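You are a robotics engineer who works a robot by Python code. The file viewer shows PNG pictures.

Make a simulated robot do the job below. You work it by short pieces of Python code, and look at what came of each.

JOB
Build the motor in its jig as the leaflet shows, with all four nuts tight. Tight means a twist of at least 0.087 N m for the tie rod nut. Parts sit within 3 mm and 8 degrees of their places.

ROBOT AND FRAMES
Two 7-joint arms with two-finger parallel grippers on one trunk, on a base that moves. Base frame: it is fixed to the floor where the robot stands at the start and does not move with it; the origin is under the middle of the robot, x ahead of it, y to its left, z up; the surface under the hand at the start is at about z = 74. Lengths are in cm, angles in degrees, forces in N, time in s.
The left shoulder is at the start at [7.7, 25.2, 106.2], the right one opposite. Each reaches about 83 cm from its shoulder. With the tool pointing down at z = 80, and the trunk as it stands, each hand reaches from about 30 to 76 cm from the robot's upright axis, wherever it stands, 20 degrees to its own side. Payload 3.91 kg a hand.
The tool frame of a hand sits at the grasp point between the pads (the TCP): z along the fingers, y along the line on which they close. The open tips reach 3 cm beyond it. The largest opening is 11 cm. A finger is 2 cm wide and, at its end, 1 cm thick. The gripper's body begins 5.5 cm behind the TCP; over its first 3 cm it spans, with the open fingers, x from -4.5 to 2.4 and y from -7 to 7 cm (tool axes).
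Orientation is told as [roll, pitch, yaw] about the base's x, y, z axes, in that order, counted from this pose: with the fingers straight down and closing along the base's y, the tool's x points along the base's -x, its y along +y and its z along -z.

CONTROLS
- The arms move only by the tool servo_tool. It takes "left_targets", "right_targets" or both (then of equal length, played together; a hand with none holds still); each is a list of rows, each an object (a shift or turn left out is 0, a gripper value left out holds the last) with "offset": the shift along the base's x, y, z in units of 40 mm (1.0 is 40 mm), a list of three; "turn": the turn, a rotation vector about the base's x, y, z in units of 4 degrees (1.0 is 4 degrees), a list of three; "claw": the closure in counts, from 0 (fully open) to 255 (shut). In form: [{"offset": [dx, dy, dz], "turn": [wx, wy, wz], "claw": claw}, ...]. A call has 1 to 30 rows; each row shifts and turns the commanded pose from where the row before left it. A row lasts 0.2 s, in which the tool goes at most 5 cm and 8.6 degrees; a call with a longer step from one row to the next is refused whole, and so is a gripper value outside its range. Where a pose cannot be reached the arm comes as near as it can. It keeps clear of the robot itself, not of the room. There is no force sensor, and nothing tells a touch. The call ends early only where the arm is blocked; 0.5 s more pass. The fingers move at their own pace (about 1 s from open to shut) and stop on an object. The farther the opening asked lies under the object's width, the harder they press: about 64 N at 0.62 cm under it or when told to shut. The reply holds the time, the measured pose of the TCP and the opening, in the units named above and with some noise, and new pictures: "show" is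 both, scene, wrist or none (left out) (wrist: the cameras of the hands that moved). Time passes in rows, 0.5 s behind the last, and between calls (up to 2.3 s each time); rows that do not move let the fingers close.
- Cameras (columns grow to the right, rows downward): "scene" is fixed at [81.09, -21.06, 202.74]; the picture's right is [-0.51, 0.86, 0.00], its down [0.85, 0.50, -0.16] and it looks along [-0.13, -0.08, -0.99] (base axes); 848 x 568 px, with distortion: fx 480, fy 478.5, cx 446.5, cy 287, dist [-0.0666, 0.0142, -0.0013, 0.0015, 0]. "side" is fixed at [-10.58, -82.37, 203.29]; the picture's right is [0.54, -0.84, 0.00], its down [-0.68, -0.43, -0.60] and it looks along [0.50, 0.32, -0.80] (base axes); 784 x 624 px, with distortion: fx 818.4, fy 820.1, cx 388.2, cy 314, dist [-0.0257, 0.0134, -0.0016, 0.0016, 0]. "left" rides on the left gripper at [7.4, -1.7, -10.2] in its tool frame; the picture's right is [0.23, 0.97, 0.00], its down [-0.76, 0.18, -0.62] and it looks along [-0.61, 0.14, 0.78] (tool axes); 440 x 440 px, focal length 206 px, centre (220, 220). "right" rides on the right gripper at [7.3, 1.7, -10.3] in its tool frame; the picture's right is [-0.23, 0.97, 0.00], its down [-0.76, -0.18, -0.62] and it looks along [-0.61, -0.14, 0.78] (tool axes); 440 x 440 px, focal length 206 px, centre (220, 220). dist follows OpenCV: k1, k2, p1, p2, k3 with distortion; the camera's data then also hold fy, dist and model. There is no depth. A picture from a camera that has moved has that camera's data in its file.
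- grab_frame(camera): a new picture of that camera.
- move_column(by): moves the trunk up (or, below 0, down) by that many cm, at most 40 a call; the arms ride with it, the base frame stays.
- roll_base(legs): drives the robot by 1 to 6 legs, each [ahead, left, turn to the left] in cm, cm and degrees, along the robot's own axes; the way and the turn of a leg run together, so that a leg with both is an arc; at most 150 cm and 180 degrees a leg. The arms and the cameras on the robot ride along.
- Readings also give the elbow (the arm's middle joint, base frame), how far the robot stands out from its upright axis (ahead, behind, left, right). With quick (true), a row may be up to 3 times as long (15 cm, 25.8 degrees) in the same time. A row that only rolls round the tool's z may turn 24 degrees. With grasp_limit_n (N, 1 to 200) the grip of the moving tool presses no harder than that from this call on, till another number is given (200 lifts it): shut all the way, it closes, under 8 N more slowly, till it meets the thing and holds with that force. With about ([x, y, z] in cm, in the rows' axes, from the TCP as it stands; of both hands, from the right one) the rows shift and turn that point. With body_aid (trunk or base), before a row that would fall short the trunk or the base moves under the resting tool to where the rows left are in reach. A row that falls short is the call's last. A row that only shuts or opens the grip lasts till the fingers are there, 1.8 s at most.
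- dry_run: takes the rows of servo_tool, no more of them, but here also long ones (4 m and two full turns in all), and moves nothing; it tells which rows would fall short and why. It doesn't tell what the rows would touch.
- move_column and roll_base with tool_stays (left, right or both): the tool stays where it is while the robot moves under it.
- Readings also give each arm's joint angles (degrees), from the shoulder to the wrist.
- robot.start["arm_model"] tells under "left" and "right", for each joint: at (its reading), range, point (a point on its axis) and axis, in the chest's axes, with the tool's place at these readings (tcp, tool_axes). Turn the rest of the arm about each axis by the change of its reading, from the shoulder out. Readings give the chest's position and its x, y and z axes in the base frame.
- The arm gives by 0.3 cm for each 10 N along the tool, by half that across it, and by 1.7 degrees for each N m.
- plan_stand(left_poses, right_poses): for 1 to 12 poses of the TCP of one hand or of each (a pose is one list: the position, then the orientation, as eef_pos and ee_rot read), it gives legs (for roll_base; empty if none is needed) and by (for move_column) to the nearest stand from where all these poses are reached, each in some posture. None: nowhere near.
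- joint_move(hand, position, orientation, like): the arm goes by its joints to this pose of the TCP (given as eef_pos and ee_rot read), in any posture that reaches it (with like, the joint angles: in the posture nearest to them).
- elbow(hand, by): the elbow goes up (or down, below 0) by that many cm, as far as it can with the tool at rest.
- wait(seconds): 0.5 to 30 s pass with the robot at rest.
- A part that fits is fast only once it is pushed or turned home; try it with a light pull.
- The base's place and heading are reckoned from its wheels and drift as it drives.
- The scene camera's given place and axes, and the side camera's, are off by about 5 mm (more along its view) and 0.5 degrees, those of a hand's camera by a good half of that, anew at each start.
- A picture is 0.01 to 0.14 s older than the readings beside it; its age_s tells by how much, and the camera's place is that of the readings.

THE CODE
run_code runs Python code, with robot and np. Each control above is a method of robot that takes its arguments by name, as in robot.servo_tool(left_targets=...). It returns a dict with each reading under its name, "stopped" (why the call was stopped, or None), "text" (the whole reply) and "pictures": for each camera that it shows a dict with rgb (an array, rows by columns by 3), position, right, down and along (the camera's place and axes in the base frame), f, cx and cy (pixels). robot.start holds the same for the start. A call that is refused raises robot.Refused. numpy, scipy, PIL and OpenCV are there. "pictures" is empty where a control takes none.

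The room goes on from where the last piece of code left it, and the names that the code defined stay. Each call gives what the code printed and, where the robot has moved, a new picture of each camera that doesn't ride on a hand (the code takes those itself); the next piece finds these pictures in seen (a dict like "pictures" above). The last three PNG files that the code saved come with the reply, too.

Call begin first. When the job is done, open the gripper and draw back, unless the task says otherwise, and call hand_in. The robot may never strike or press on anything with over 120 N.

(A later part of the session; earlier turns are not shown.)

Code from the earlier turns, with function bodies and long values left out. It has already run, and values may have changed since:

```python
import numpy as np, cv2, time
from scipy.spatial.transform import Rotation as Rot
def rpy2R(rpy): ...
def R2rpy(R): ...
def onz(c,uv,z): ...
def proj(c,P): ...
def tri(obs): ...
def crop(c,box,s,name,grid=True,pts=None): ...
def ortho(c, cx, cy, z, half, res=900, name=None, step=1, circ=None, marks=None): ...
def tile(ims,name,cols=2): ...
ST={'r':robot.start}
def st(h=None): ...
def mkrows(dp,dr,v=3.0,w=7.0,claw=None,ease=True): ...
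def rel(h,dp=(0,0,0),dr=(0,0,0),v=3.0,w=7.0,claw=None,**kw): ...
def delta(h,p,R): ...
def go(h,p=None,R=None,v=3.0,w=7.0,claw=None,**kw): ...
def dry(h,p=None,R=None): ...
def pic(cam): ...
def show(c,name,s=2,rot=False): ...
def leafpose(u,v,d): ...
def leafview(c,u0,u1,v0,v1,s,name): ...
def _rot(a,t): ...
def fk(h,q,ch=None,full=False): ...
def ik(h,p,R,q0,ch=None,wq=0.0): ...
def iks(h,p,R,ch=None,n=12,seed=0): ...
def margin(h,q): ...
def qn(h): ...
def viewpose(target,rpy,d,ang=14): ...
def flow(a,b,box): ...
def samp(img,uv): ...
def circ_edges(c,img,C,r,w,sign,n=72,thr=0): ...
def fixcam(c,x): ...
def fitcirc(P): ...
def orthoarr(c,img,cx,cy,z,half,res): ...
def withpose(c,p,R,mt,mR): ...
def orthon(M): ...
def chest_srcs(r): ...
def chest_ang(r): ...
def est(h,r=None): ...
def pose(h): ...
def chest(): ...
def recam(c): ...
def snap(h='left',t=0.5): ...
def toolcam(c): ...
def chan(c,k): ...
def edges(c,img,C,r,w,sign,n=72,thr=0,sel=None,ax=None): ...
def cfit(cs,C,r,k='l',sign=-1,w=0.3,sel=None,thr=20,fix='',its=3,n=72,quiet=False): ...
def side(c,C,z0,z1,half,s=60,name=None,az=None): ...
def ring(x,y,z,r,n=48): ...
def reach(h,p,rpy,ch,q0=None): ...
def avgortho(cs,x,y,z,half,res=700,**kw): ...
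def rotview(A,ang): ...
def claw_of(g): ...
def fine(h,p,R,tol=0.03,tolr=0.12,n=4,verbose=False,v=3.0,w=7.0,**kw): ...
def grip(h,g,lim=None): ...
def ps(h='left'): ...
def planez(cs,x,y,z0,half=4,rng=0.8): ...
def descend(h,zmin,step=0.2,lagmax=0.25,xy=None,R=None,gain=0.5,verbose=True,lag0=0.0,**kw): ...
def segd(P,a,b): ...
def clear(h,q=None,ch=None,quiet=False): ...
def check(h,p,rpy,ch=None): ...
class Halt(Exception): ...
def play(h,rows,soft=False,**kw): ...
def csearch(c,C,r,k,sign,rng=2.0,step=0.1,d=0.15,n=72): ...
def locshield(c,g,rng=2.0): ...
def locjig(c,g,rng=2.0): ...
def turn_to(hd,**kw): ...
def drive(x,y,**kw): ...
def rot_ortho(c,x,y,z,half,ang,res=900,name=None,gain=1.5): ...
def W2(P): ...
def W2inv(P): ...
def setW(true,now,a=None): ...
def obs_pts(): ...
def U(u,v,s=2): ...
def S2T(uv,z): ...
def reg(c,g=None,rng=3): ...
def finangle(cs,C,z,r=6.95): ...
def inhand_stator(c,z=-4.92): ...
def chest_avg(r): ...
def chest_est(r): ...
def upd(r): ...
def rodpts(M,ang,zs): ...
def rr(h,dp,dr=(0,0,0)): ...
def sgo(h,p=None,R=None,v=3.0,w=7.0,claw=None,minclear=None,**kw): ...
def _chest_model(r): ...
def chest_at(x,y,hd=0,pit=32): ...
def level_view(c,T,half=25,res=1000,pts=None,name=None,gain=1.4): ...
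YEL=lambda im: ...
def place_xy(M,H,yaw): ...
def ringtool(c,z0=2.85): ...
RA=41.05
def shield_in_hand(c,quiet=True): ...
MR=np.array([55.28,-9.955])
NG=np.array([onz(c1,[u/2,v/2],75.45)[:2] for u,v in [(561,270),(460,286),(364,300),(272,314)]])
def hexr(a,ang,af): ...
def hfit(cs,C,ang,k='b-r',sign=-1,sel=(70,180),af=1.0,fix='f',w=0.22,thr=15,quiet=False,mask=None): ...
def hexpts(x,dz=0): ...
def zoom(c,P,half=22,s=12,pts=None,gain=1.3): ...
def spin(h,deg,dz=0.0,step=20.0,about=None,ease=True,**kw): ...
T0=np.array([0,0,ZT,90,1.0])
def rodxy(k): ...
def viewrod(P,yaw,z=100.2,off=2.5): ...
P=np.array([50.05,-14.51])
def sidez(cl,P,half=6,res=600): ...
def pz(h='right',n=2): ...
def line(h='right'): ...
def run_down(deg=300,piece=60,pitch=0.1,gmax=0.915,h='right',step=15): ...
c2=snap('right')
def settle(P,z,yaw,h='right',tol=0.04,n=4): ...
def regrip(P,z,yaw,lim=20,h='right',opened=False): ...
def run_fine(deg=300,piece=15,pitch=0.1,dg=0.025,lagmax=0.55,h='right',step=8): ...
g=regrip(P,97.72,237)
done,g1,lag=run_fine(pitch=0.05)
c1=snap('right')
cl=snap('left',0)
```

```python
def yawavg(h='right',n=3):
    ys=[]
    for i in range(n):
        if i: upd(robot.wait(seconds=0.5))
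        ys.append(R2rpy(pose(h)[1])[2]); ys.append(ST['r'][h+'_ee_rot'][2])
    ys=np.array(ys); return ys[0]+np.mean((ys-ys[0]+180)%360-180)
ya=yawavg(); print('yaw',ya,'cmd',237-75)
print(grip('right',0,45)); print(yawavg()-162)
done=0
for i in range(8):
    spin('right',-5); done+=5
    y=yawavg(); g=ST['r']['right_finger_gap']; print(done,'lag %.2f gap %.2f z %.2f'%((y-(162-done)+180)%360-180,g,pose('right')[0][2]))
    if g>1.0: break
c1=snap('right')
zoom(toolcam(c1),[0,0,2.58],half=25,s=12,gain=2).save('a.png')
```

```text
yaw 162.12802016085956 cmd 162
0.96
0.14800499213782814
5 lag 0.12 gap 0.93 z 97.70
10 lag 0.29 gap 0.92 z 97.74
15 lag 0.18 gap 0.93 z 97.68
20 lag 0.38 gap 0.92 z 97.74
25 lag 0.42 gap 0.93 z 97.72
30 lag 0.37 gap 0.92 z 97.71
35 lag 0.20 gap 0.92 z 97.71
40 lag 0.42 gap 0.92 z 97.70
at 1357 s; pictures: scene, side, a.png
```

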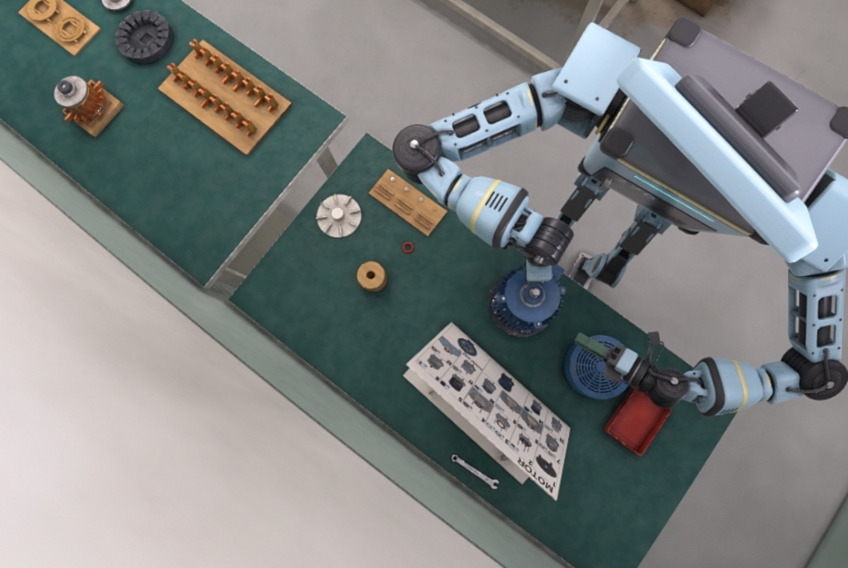

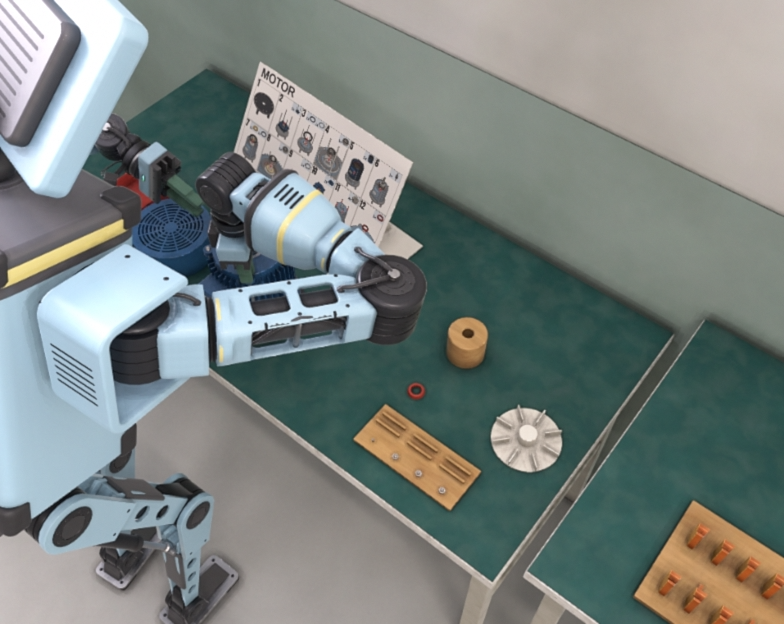

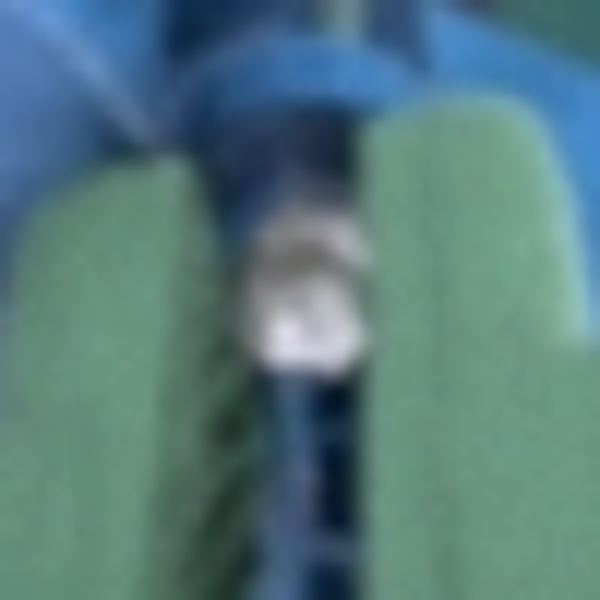

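```python
for i in range(12):
    spin('right',-7); done+=7
    y=yawavg(); g=ST['r']['right_finger_gap']; print(done,'lag %.2f gap %.2f z %.2f'%((y-(162-done)+180)%360-180,g,pose('right')[0][2]))
    if g>0.965: break
c1=snap('right'); cl=snap('left',0)
tile([zoom(toolcam(c1),[0,0,2.58],half=25,s=12,gain=1.5),sidez(cl,P)],'a.png',2)
```

```text
47 lag 0.38 gap 0.92 z 97.73
54 lag 0.53 gap 0.93 z 97.71
61 lag 0.30 gap 0.92 z 97.71
68 lag 0.39 gap 0.93 z 97.69
75 lag 0.43 gap 0.93 z 97.70
82 lag 0.55 gap 0.94 z 97.66
89 lag 0.42 gap 0.99 z 97.71
at 1368 s; pictures: scene, side, a.png
```

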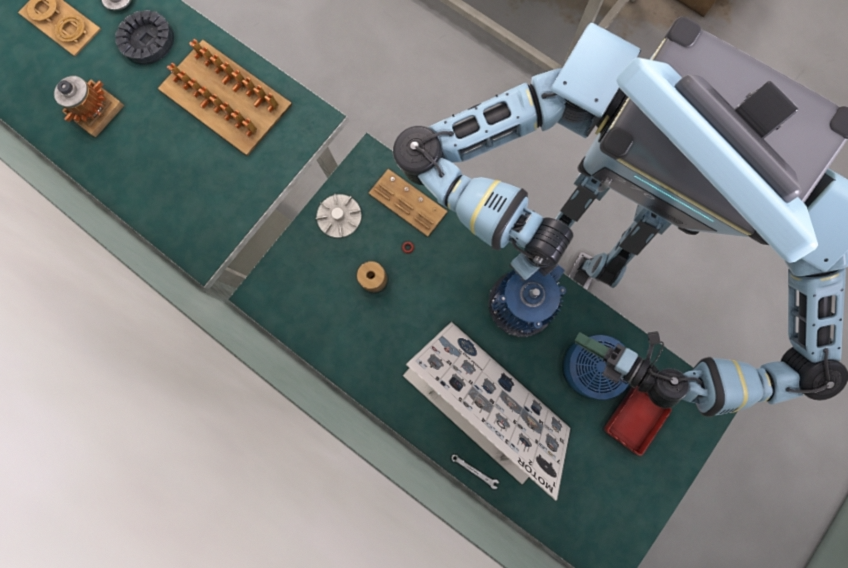

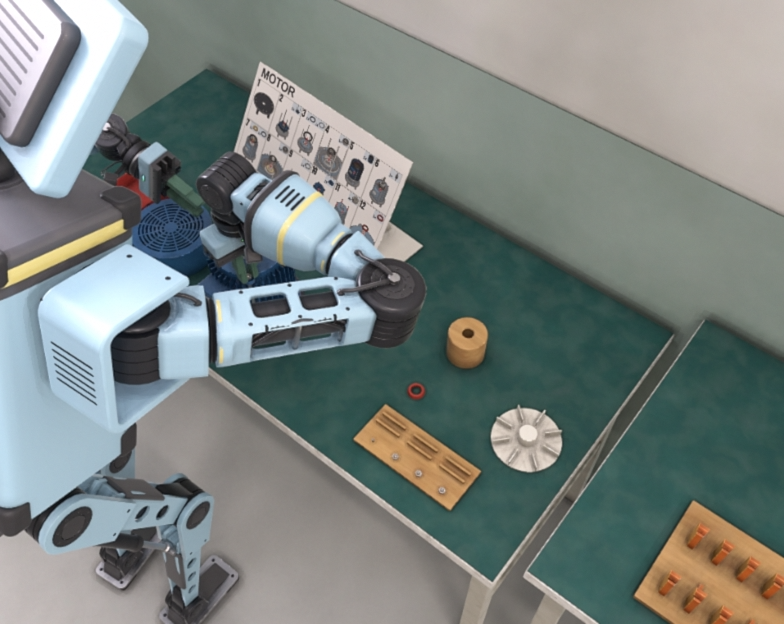

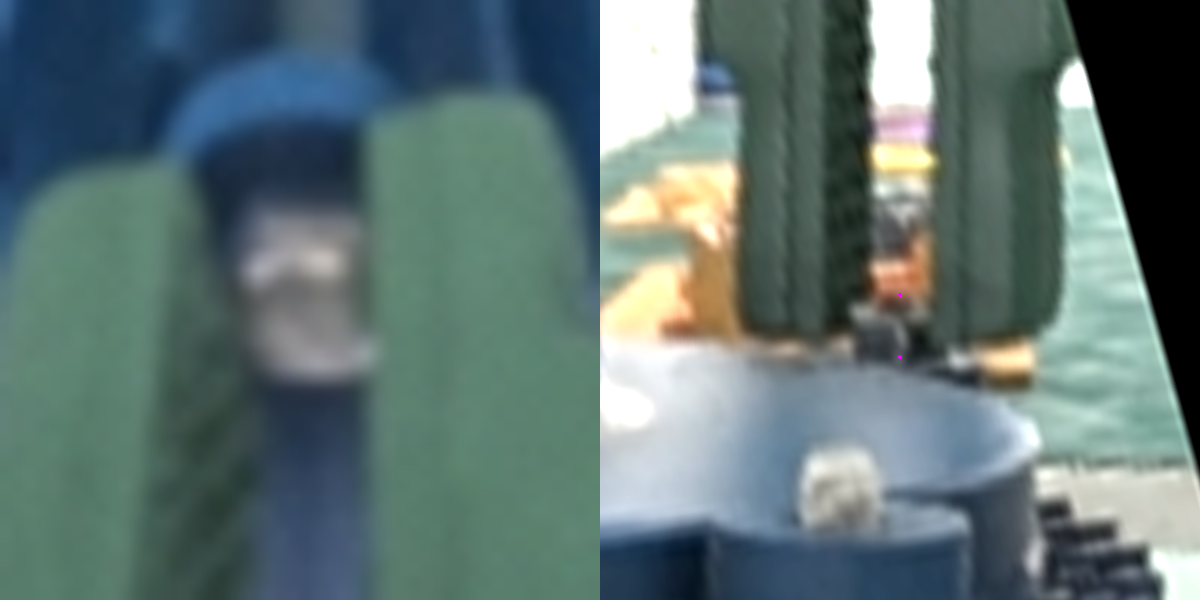

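```python
grip('right',2.2,45); rel('right',[0,0,2.5],v=1); c1=snap('right')
im=[ortho(c1,*P,95.1,1.0,500,step=0.5,marks=[P])]
try:
    xh=hfit([c1],[*P,95.1],85+90,k='r',fix='zf',sel=(40,180)); im.append(zoom(c1,xh[:3],half=20,s=12,pts=hexpts(xh)))
except Exception as e: print(e)
NUT={2:dict(P=P.copy(),yaw=85)}
def to_board(N,yaw=177):
    p=pose('right')[0]
    sgo('right',[p[0],p[1],103.5],None)
    y0=R2rpy(pose('right')[1])[2]
    d=(qn('right')[6]-(-80))   # bring joint 7 to about yaw 177
    d=(yaw-y0+180)%360-180 if abs(((yaw-y0+180)%360-180)-d)<90 else ((yaw-y0)%360 if d>0 else (yaw-y0)%360-360)
    spin('right',d,step=20)
    sgo('right',[51,-26,103],[0,0,yaw],minclear=3)
    sgo('right',[48,-40,92],[0,0,yaw],minclear=3)
    sgo('right',[*N,79.8],[0,0,yaw],minclear=3,claw=claw_of(2.2)); ps('right')
def pick_nut(N,yaw=177,zb=74.63):
    c=snap('right'); x=hfit([c],[*N,zb+0.58],yaw-90,fix='zf',w=0.3)
    x=hfit([c],x[:3],x[3],fix='zf'); N=x[:2]; ya=yaw+((x[3]+90-yaw+30)%60-30)*0.7
    go('right',[*N,78.4],[0,0,ya],v=0.8,claw=claw_of(1.9)); fine('right',[*N,78.3],[0,0,ya],n=2)
    z,lag=descend('right',77.3,0.1,0.2,xy=N,R=[0,0,ya])
    zb=pz()[2]-3.0; rel('right',[0,0,lag+0.07]); c=snap('right'); p=pz()
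    x=hfit([c],[*N,zb+0.58],ya-90,fix='zf'); e=x[:2]-c['tp'][:2]; print('board',zb,'tcp',p,'nut-tcp',e)
    if np.abs(e).max()>0.05:
        rel('right',[*e,0]); c=snap('right'); x=hfit([c],[*N,zb+0.58],ya-90,fix='zf'); e=x[:2]-c['tp'][:2]; print('nut-tcp',e)
    g=grip('right',0,20); zg=pz()[2]; zbot=zg-zb; print('gap',g,'nut bottom in tool %.2f'%zbot)
    rel('right',[0,0,1.2],v=0.4); rel('right',[0,0,3],v=1.5); c2=snap('right')
    et=c['tR'].T@np.r_[e,0]
    return dict(zbot=zbot,off=et[:2],gap=ST['r']['right_finger_gap'],c=c2,c0=c,x=x)
to_board(NG[1]+[0.05,0])
H=pick_nut(NG[1]+[0.05,0]); print({k:H[k] for k in('zbot','off','gap')})
im+= [zoom(H['c0'],H['x'][:3],half=20,s=12,pts=hexpts(H['x'])),zoom(toolcam(H['c']),[0,0,2.55],half=20,s=12,pts=hexpts([0,0,H['zbot']-0.52,90,1.0]))]
tile(im,'a.png',4)
```

```text
hex [49.987, -14.482, 95.1, 176.531, 1.0] n 56 med 0.030
right [ 44.922 -48.744  79.805] [ -0.298  -0.07  177.005] gap 2.19 q [  69.   94.  -90.  116.   72.  -51. -147.]
hex [44.818, -48.792, 75.21, 84.85, 1.0] n 44 med 0.013
hex [44.819, -48.795, 75.21, 84.655, 1.0] n 44 med 0.014
78.23(-0.05|44.79,-48.78) 78.12(-0.06|44.81,-48.86) 78.12(0.04|44.81,-48.86) 77.99(0.01|44.85,-48.66) 77.90(0.01|44.79,-48.79) 77.78(-0.00|44.83,-48.71) 77.71(0.03|44.86,-48.86) 77.60(0.02|44.80,-48.87) 77.59(0.11|44.79,-48.79) 77.67(0.28|44.88,-48.82)
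hex [44.755, -48.731, 75.237, 85.915, 1.0] n 44 med 0.014
board 74.65698382456245 tcp [ 44.781 -48.755  77.747] nut-tcp [-0.025  0.024]
gap 0.92 nut bottom in tool 3.09
{'zbot': np.float64(3.0865742710189323), 'off': array([-0.027, -0.022]), 'gap': 0.92}
at 1394 s; pictures: scene, side, a.png
```

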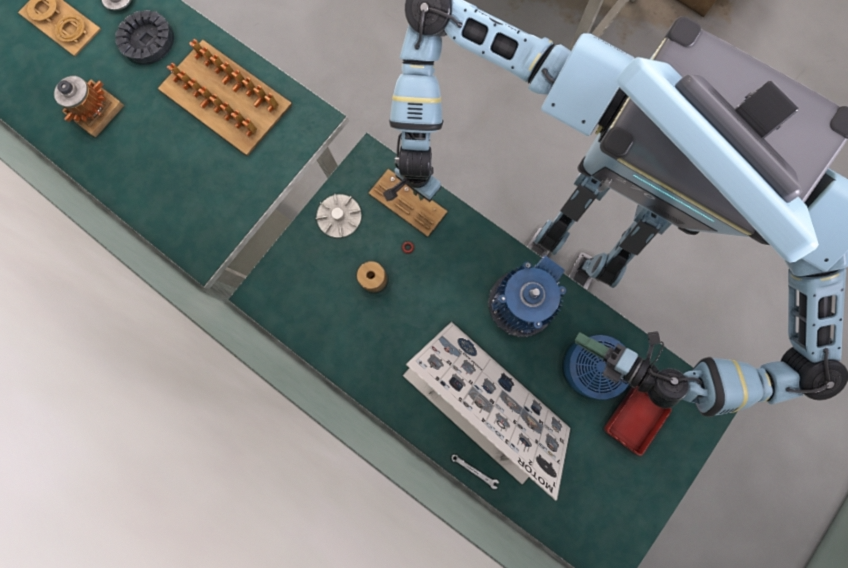

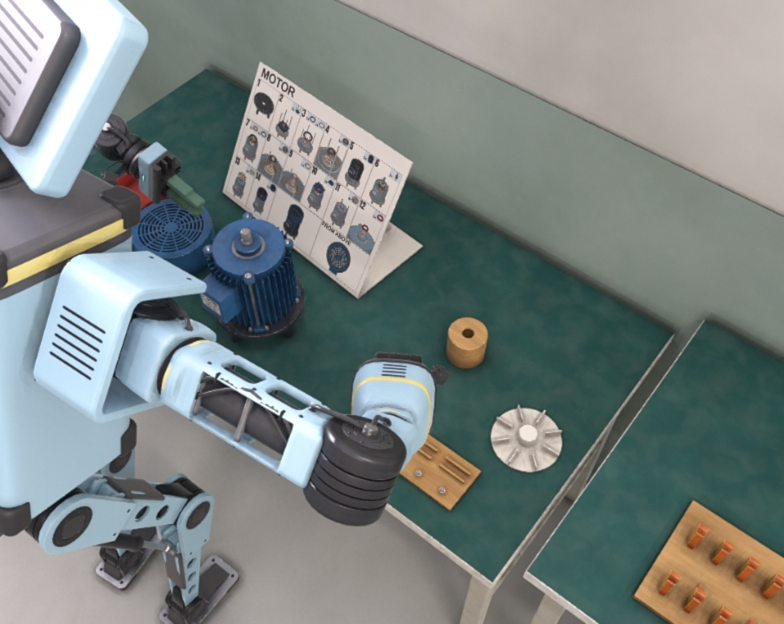

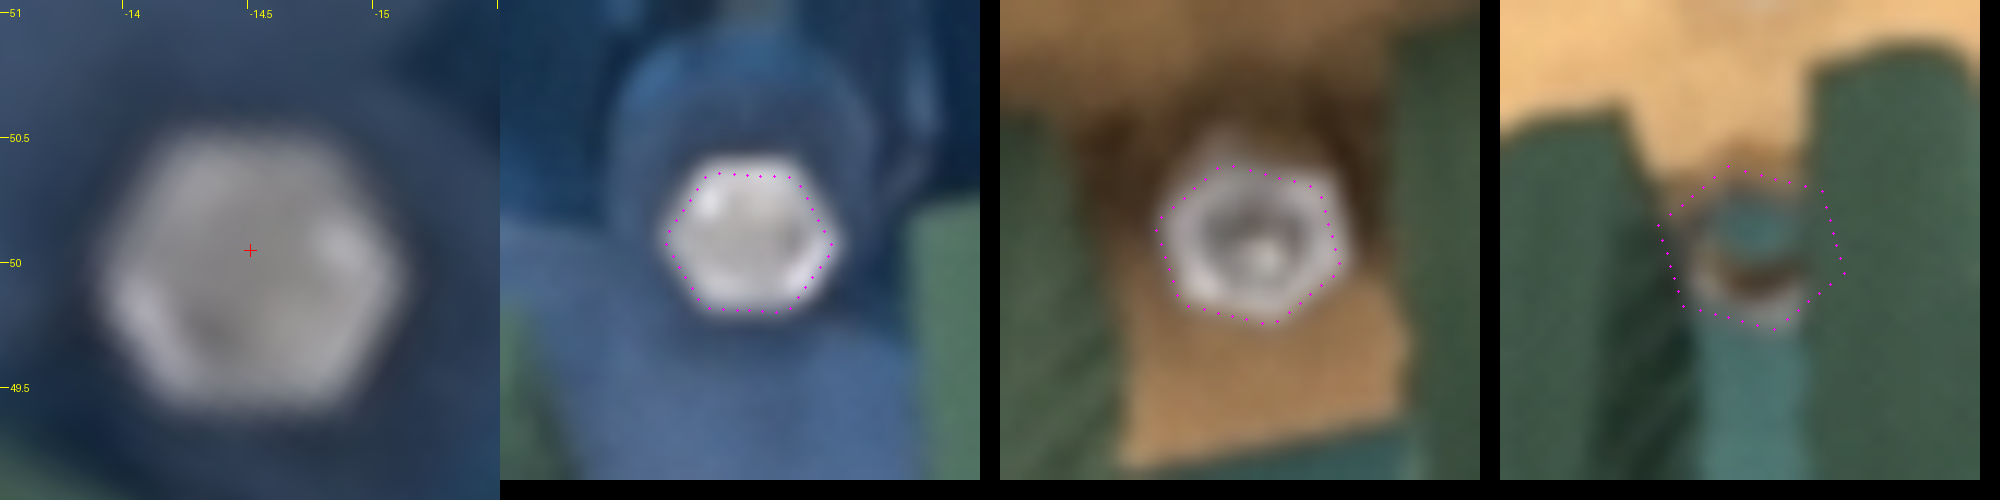

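```python
NUT[2]['yaw']=86.5
def to_rod(k,off=(0.05,0.04)):
    P=rodxy(k)+off
    sgo('right',[48,-38,95],[0,0,177],minclear=3)
    sgo('right',[52,-24,103.5],[0,0,177],minclear=3)
    sgo('right',[*P,103.5],[0,0,177],minclear=3)
    d=round(qn('right')[6]+148); spin('right',d); Y=177+d
    go('right',[*P,100.9],[0,0,Y],v=1); settle(P,100.9,Y,n=2,tol=0.06); ps('right')
    return P,Y
def rodview(P):
    c=snap('right'); cl=snap('left',0)
    a=ortho(c,*P,94.56,1.5,600,step=0.5,circ=[(*P,0.93)],marks=[P]); b=ortho(c,*P,95.25,1.0,600,step=0.25,circ=[(*P,0.22)],marks=[P])
    tile([a,b,sidez(cl,P,10)],'a.png',3); return c
P,Y0=to_rod(0); print(P,Y0); c1=rodview(P)
```

```text
right [ 60.618  -5.293 100.901] [  -0.48    -0.091 -130.255] gap 0.92 q [ 104.   25.  -81.  105.   86.  -98. -148.]
[60.609 -5.318] 230
at 1406 s; pictures: scene, side, a.png
```

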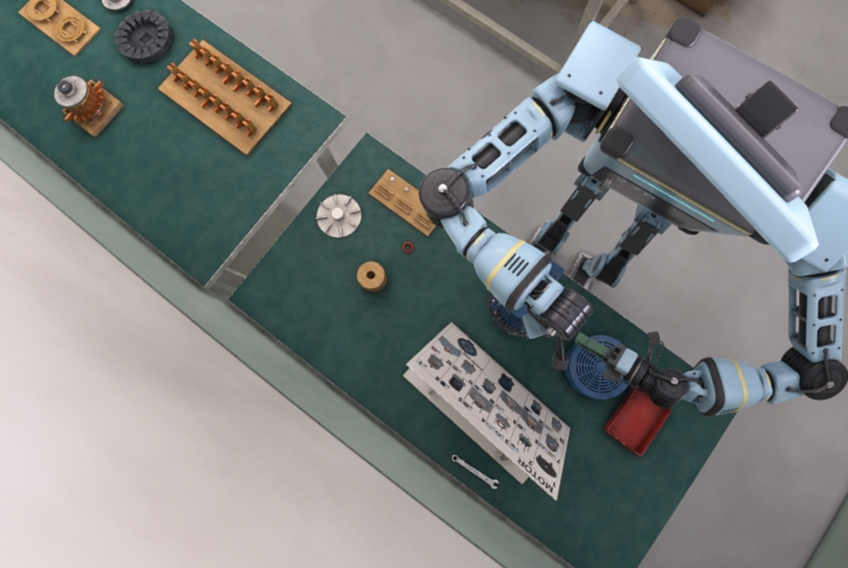

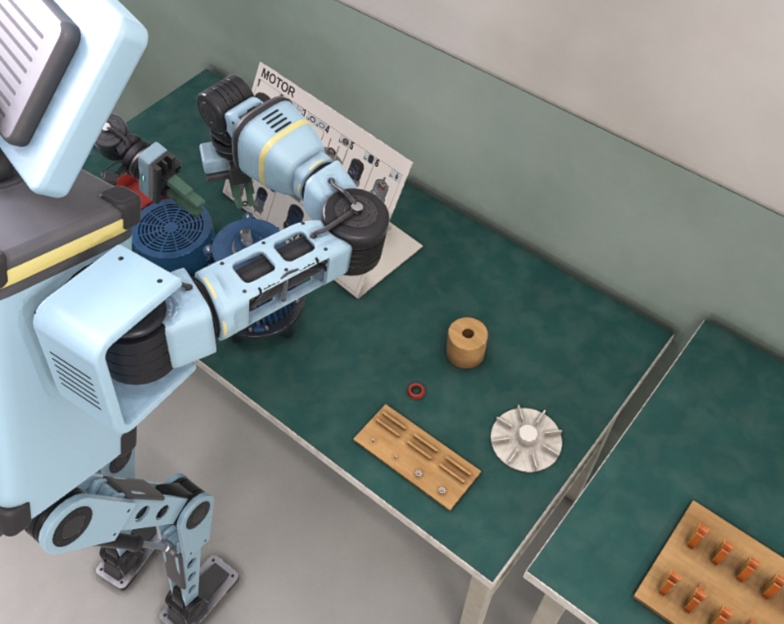

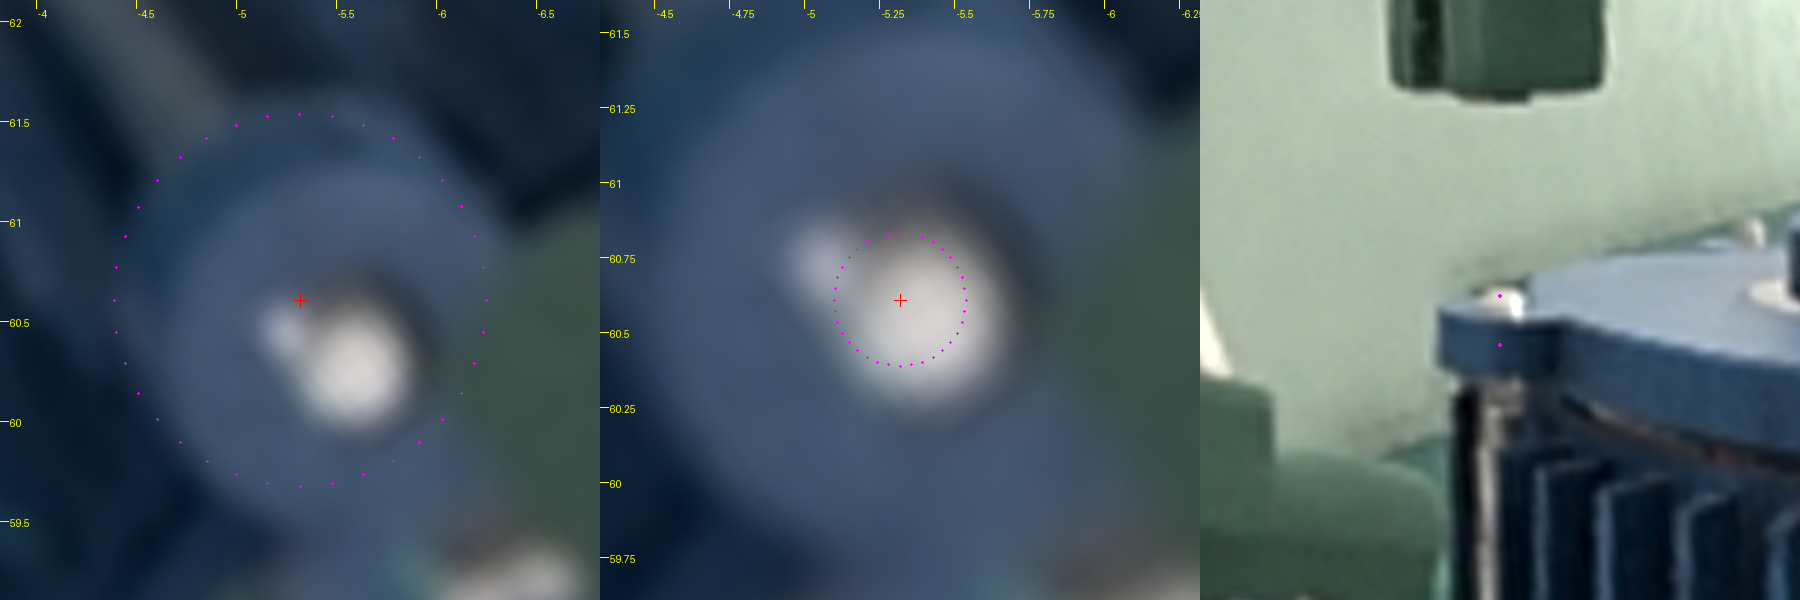

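```python
rel('right',[0,0,2.5]); cl=snap('left')
I,v=level_view(cl,[*MR,94],half=24,res=1200,name='a.png',pts=rodpts(MR,RA,[94.58,95.27]),gain=1.4)
c1=snap('right',0); show(c1,'b.png')
```

```text
at 1407 s; pictures: scene, side, a.png, b.png
```

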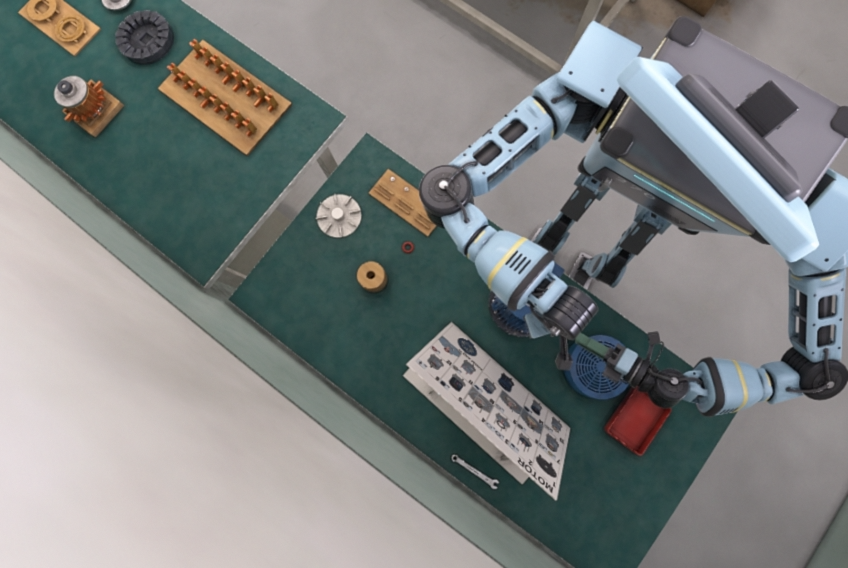

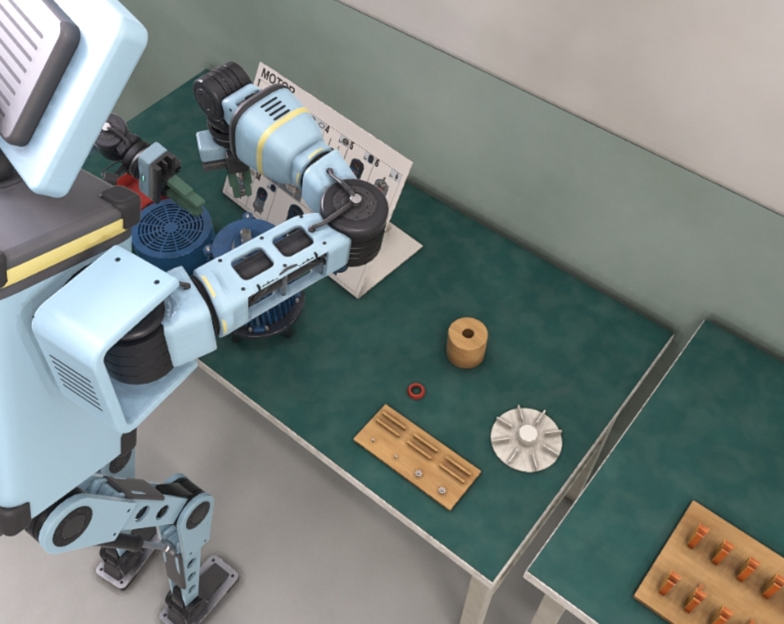

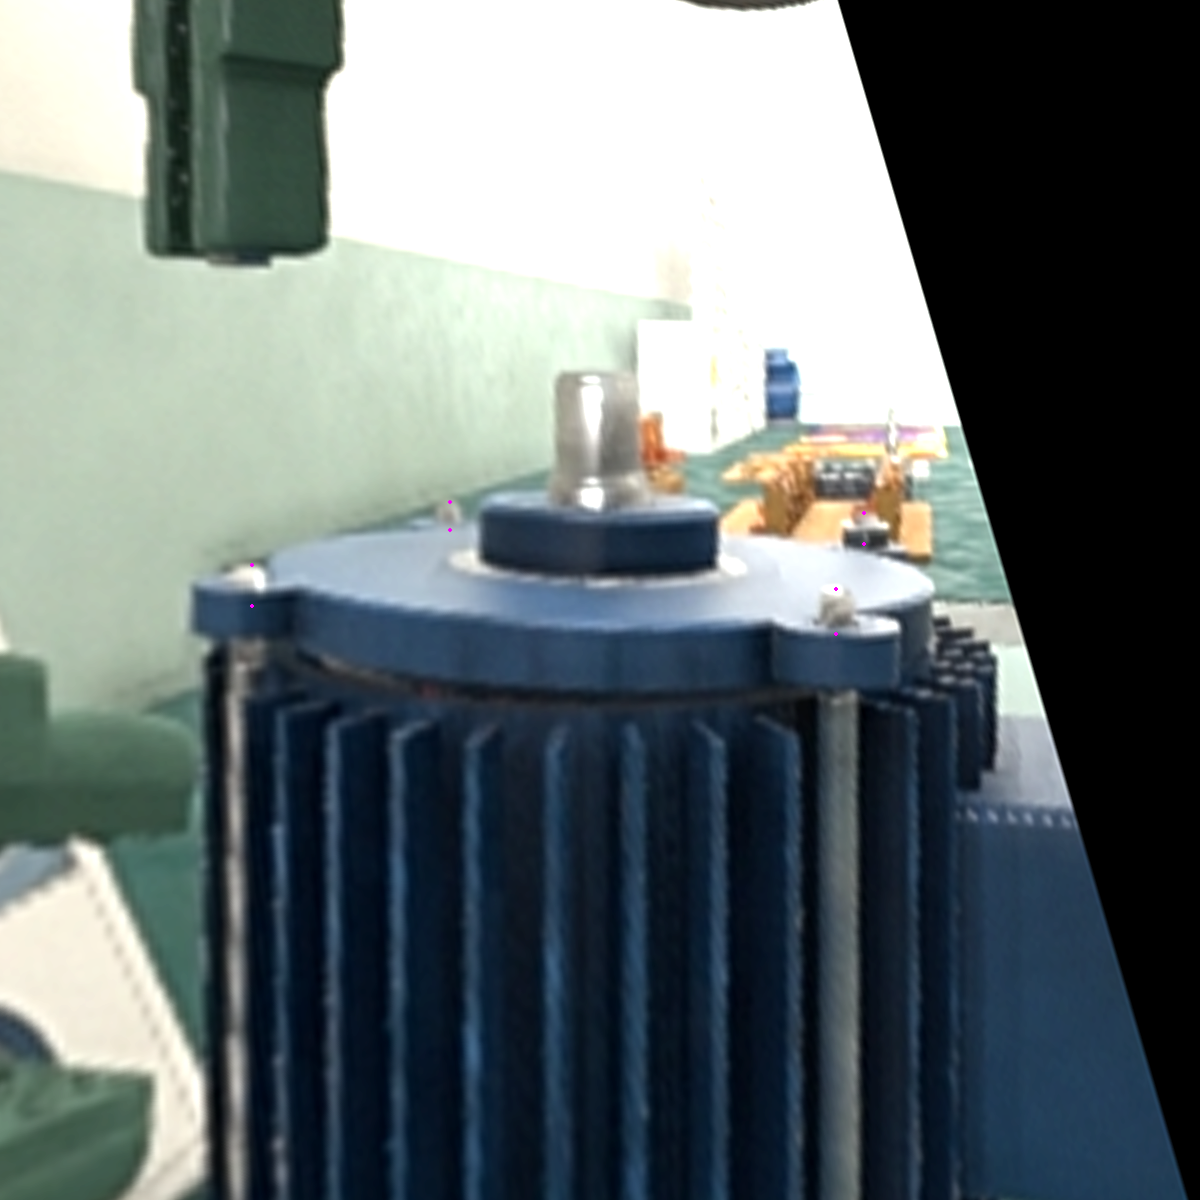

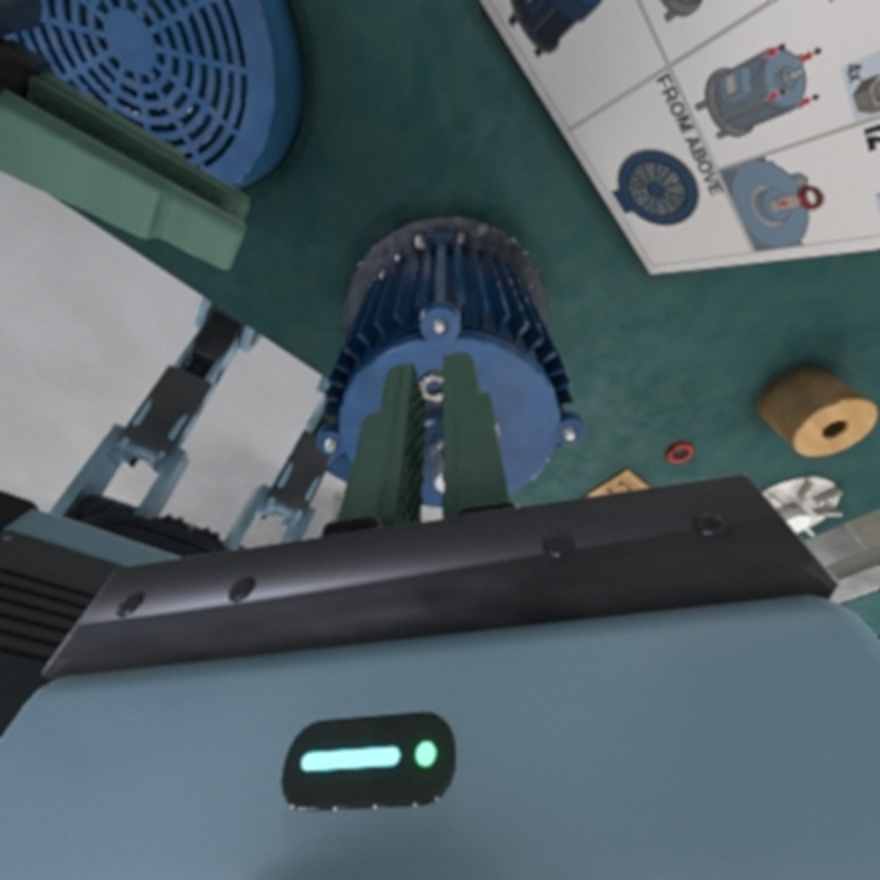

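```python
def over_rod(k,off=(0.02,0.02)):
    P=rodxy(k)+off; y=R2rpy(pose('right')[1])[2]
    p=pose('right')[0]
    if p[2]<102.8: rel('right',[0,0,103.3-p[2]],v=1.5)
    sgo('right',[*P,103.3],[0,0,y],minclear=3)
    d=round(qn('right')[6]+148); Y=y+d
    if abs(d)>0: spin('right',d)
    go('right',[*P,100.9],[0,0,Y],v=1); settle(P,100.9,Y,n=2,tol=0.06); ps('right')
    return P,Y
P,Y0=over_rod(3); print(P,Y0); c1=rodview(P)
```

```text
right [ 59.893 -15.221 100.923] [  -0.012   -0.146 -137.257] gap 0.92 q [ 103.   42.  -80.  115.   87.  -97. -148.]
[ 59.897 -15.214] -137.2735388083404
at 1413 s; pictures: scene, side, a.png
```

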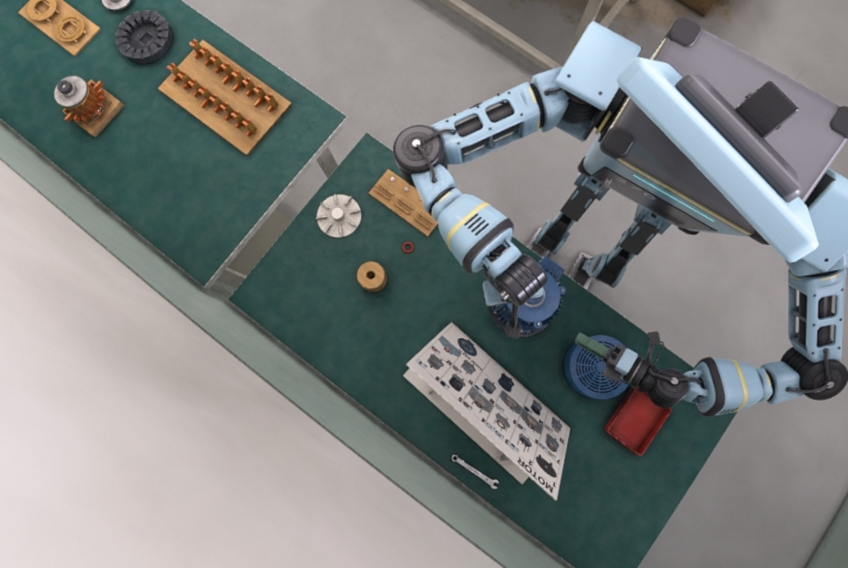

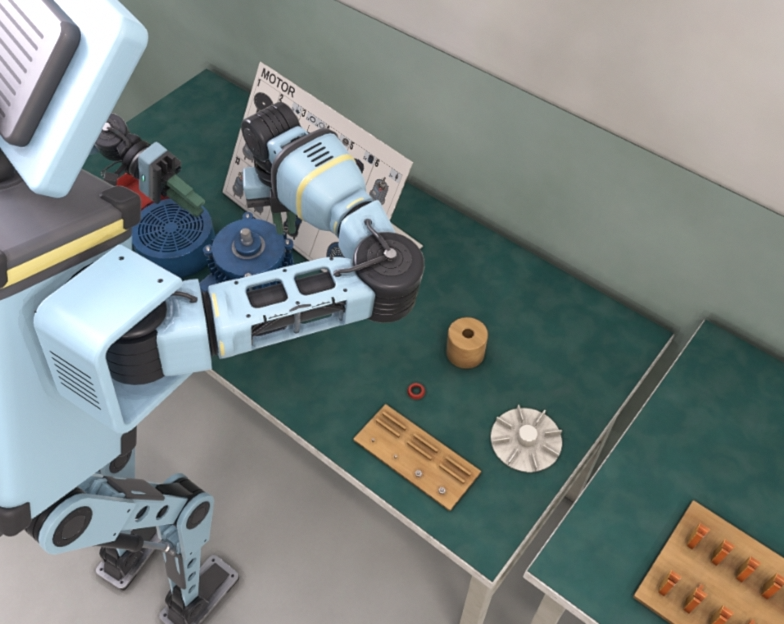

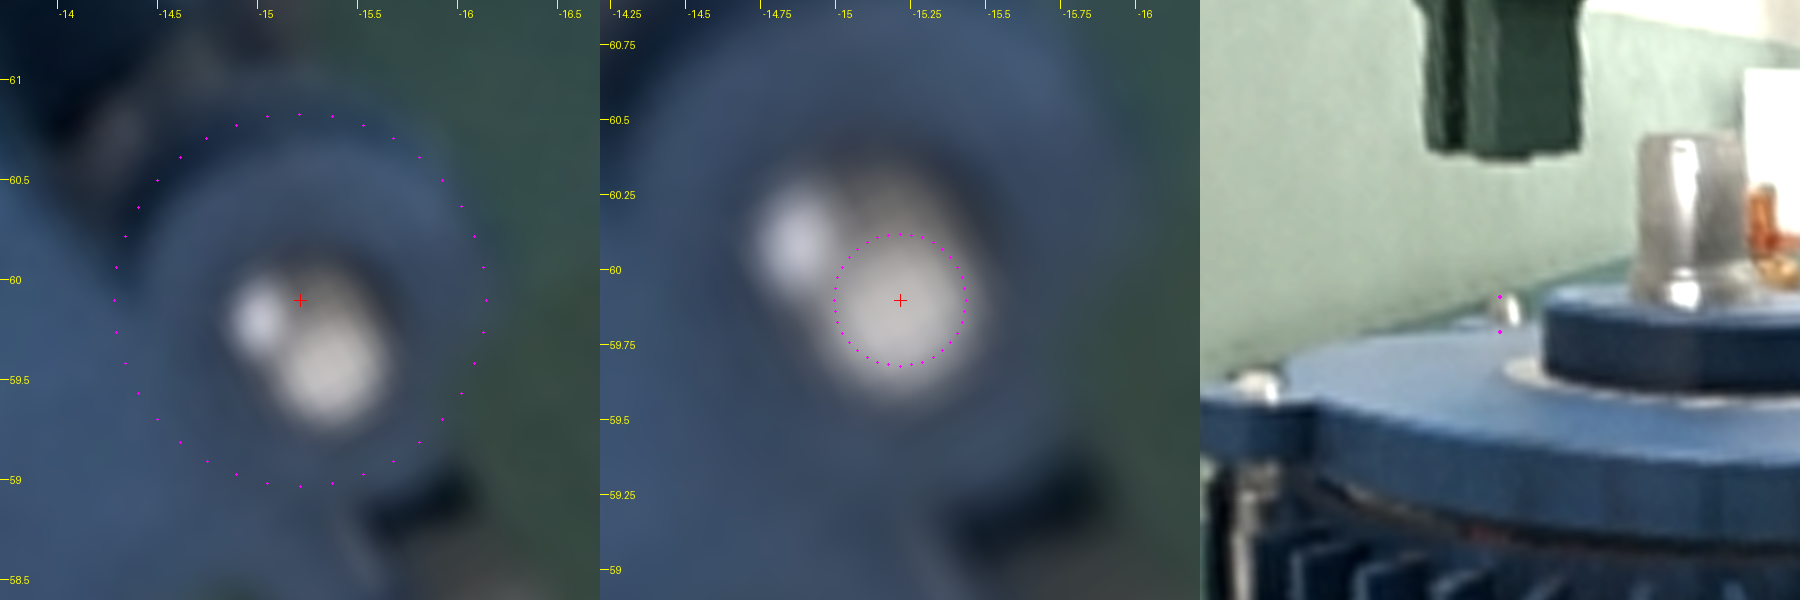

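```python
def start_nut(P,Y0,H):
    xy=place_xy(P,[H['off'][0],0],Y0)
    go('right',[*xy,99.0],[0,0,Y0],v=0.7); settle(xy,98.8,Y0,n=2,tol=0.05)
    z,lag=descend('right',97.7,0.08,0.17,xy=xy,R=[0,0,Y0])
    z0=pz()[2]; zb=z0-H['zbot']; print('nut bottom at %.2f'%zb); c=snap('right',0)
    if not 94.95<zb<95.16: return None,c
    done,g=run_down(piece=60,pitch=0.0,gmax=H['gap']+0.04,step=12)
    z1=pz()[2]; rel('right',[0,0,0.3]); z2=pz()[2]; rel('right',[0,0,-0.2]); print('turned',done,'z',z0,z1,'pulled',z2)
    return (done if z2-z1<0.06 else None),c
P=np.array([59.88,-15.21]); done,c=start_nut(P,Y0,H); print(done)
c1=snap('right'); cl=snap('left',0)
tile([zoom(toolcam(k),[0,0,2.57],half=25,s=12,pts=hexpts([0,0,2.57,90,1.0])) for k in (c,c1)]+[sidez(cl,P)],'a.png',3)
```

```text
98.70(0.01|59.89,-15.21) 98.57(-0.04|59.92,-15.22) 98.58(0.04|59.92,-15.22) 98.46(0.00|59.88,-15.23) 98.46(0.08|59.92,-15.24) 98.38(0.09|59.94,-15.21) 98.26(0.04|59.87,-15.13) 98.20(0.06|59.87,-15.16) 98.19(0.14|59.93,-15.18) 98.14(0.17|59.87,-15.11)
nut bottom at 95.06
    162.5:98.16/0.92 102.6:98.18/0.92 42.4:98.15/0.92 -17.5:98.10/0.92 -77.6:98.03/0.92
turned 300 z 98.14387796901156 98.02983485349567 pulled 98.09573164661693
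None
at 1434 s; pictures: scene, side, a.png
```

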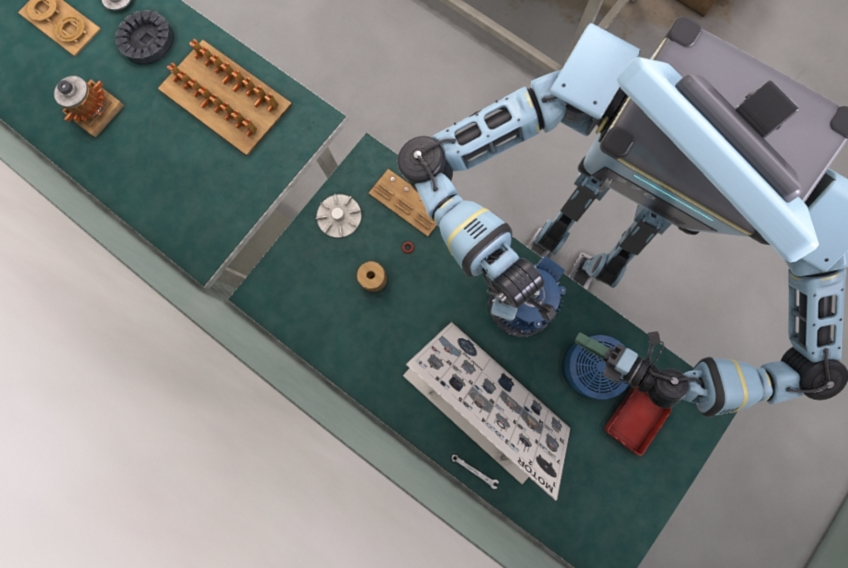

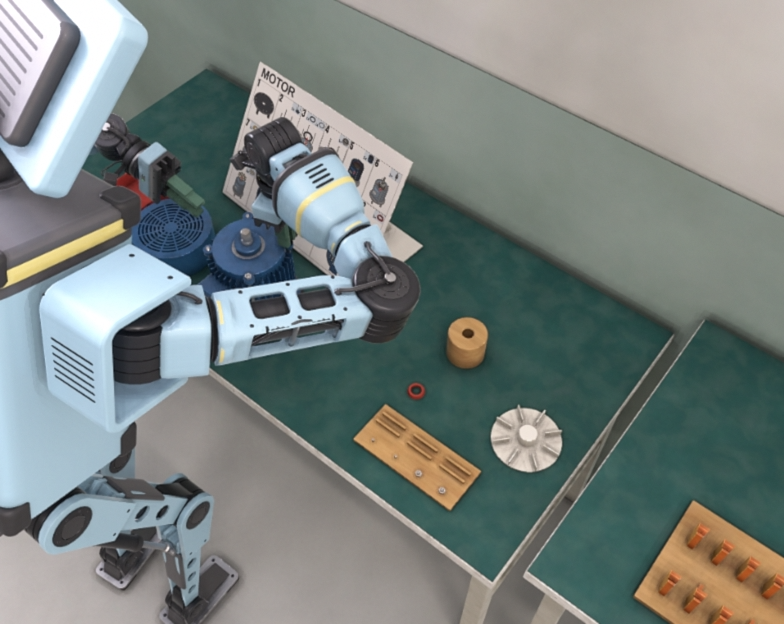

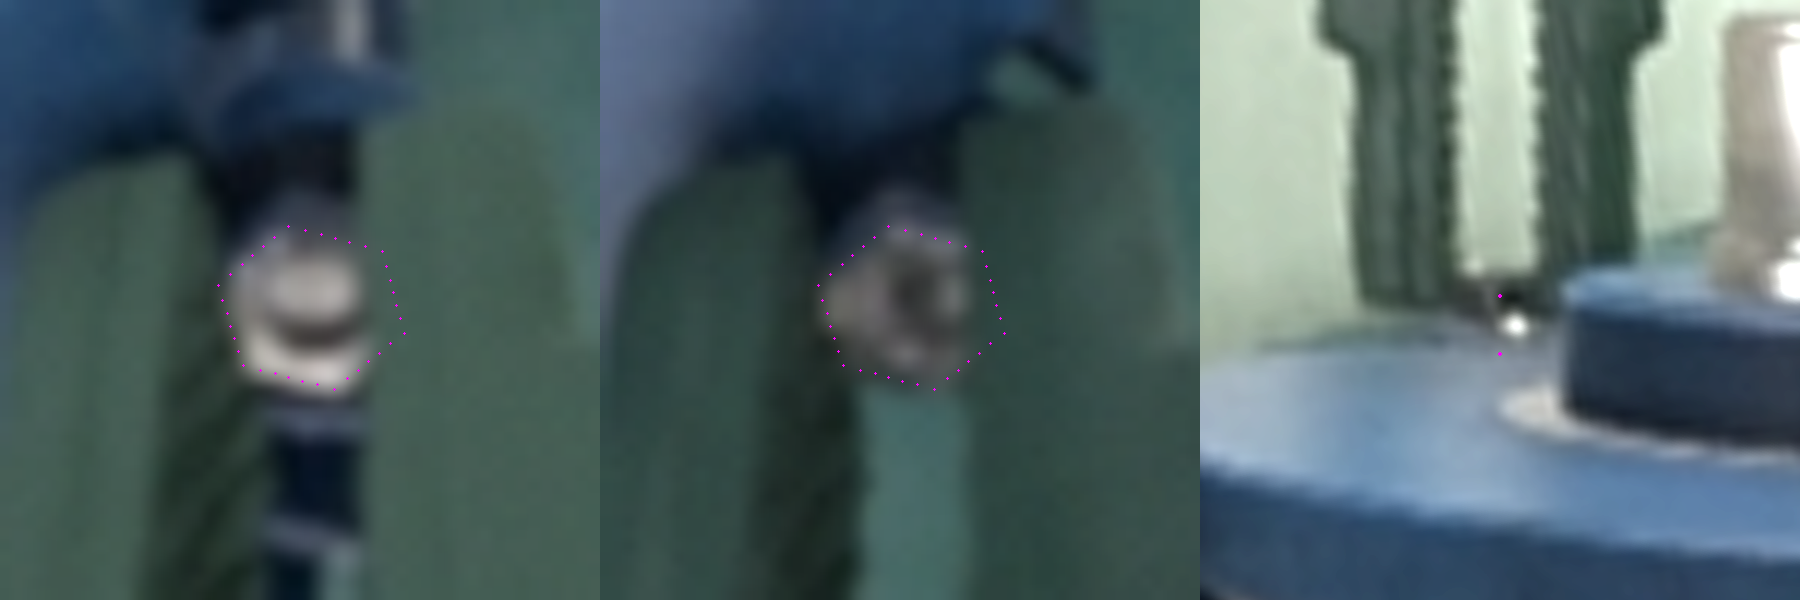

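```python
z1=pz()[2]; rel('right',[0,0,0.35]); z2=pz()[2]; rel('right',[0,0,-0.35]); print(z1,z2)
assert z2-z1<0.12
NUT[3]=dict(P=P.copy(),yaw=Y0%360,turned=300)
grip('right',2.0,20); rel('right',[0,0,5.3],v=1.5)
P=NUT[2]['P']; y=R2rpy(pose('right')[1])[2]
sgo('right',[*P,103.3],[0,0,y],minclear=3); ps('right')
# loosening: start at the clockwise end of the wrist's range
Ys=86.5-120
spin('right',Ys-y); go('right',[*P,98.2],[0,0,Ys],v=1); settle(P,97.72,Ys); g=grip('right',0,55); line()
for i in range(5):
    spin('right',45,dz=0.0125,step=9); line()
cl=snap('left')
I,v=level_view(cl,[*MR,94],half=24,res=1200,name='a.png',pts=rodpts(MR,RA,[94.58,95.27]),gain=1.4)
```

```text
98.05576637915078 98.02418280317892
right [ 50.07  -14.766 103.217] [ -0.036  -0.104 -77.3  ] gap 2.0 q [ 104.   44.  -77.  135.   93. -100.  169.]
50.02 -14.46 97.685 | 0.10 -0.09 -33.0 | gap 0.86 q7 124
50.03 -14.50 97.726 | -0.04 -0.11 11.2 | gap 0.86 q7 80
50.04 -14.50 97.710 | 0.06 -0.26 56.9 | gap 0.86 q7 34
50.04 -14.54 97.733 | -0.17 -0.31 101.7 | gap 0.85 q7 -11
50.04 -14.49 97.708 | -0.03 -0.15 146.6 | gap 0.85 q7 -55
50.05 -14.50 97.726 | -0.14 -0.23 -168.7 | gap 0.85 q7 -100
at 1461 s; pictures: scene, side, a.png
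```

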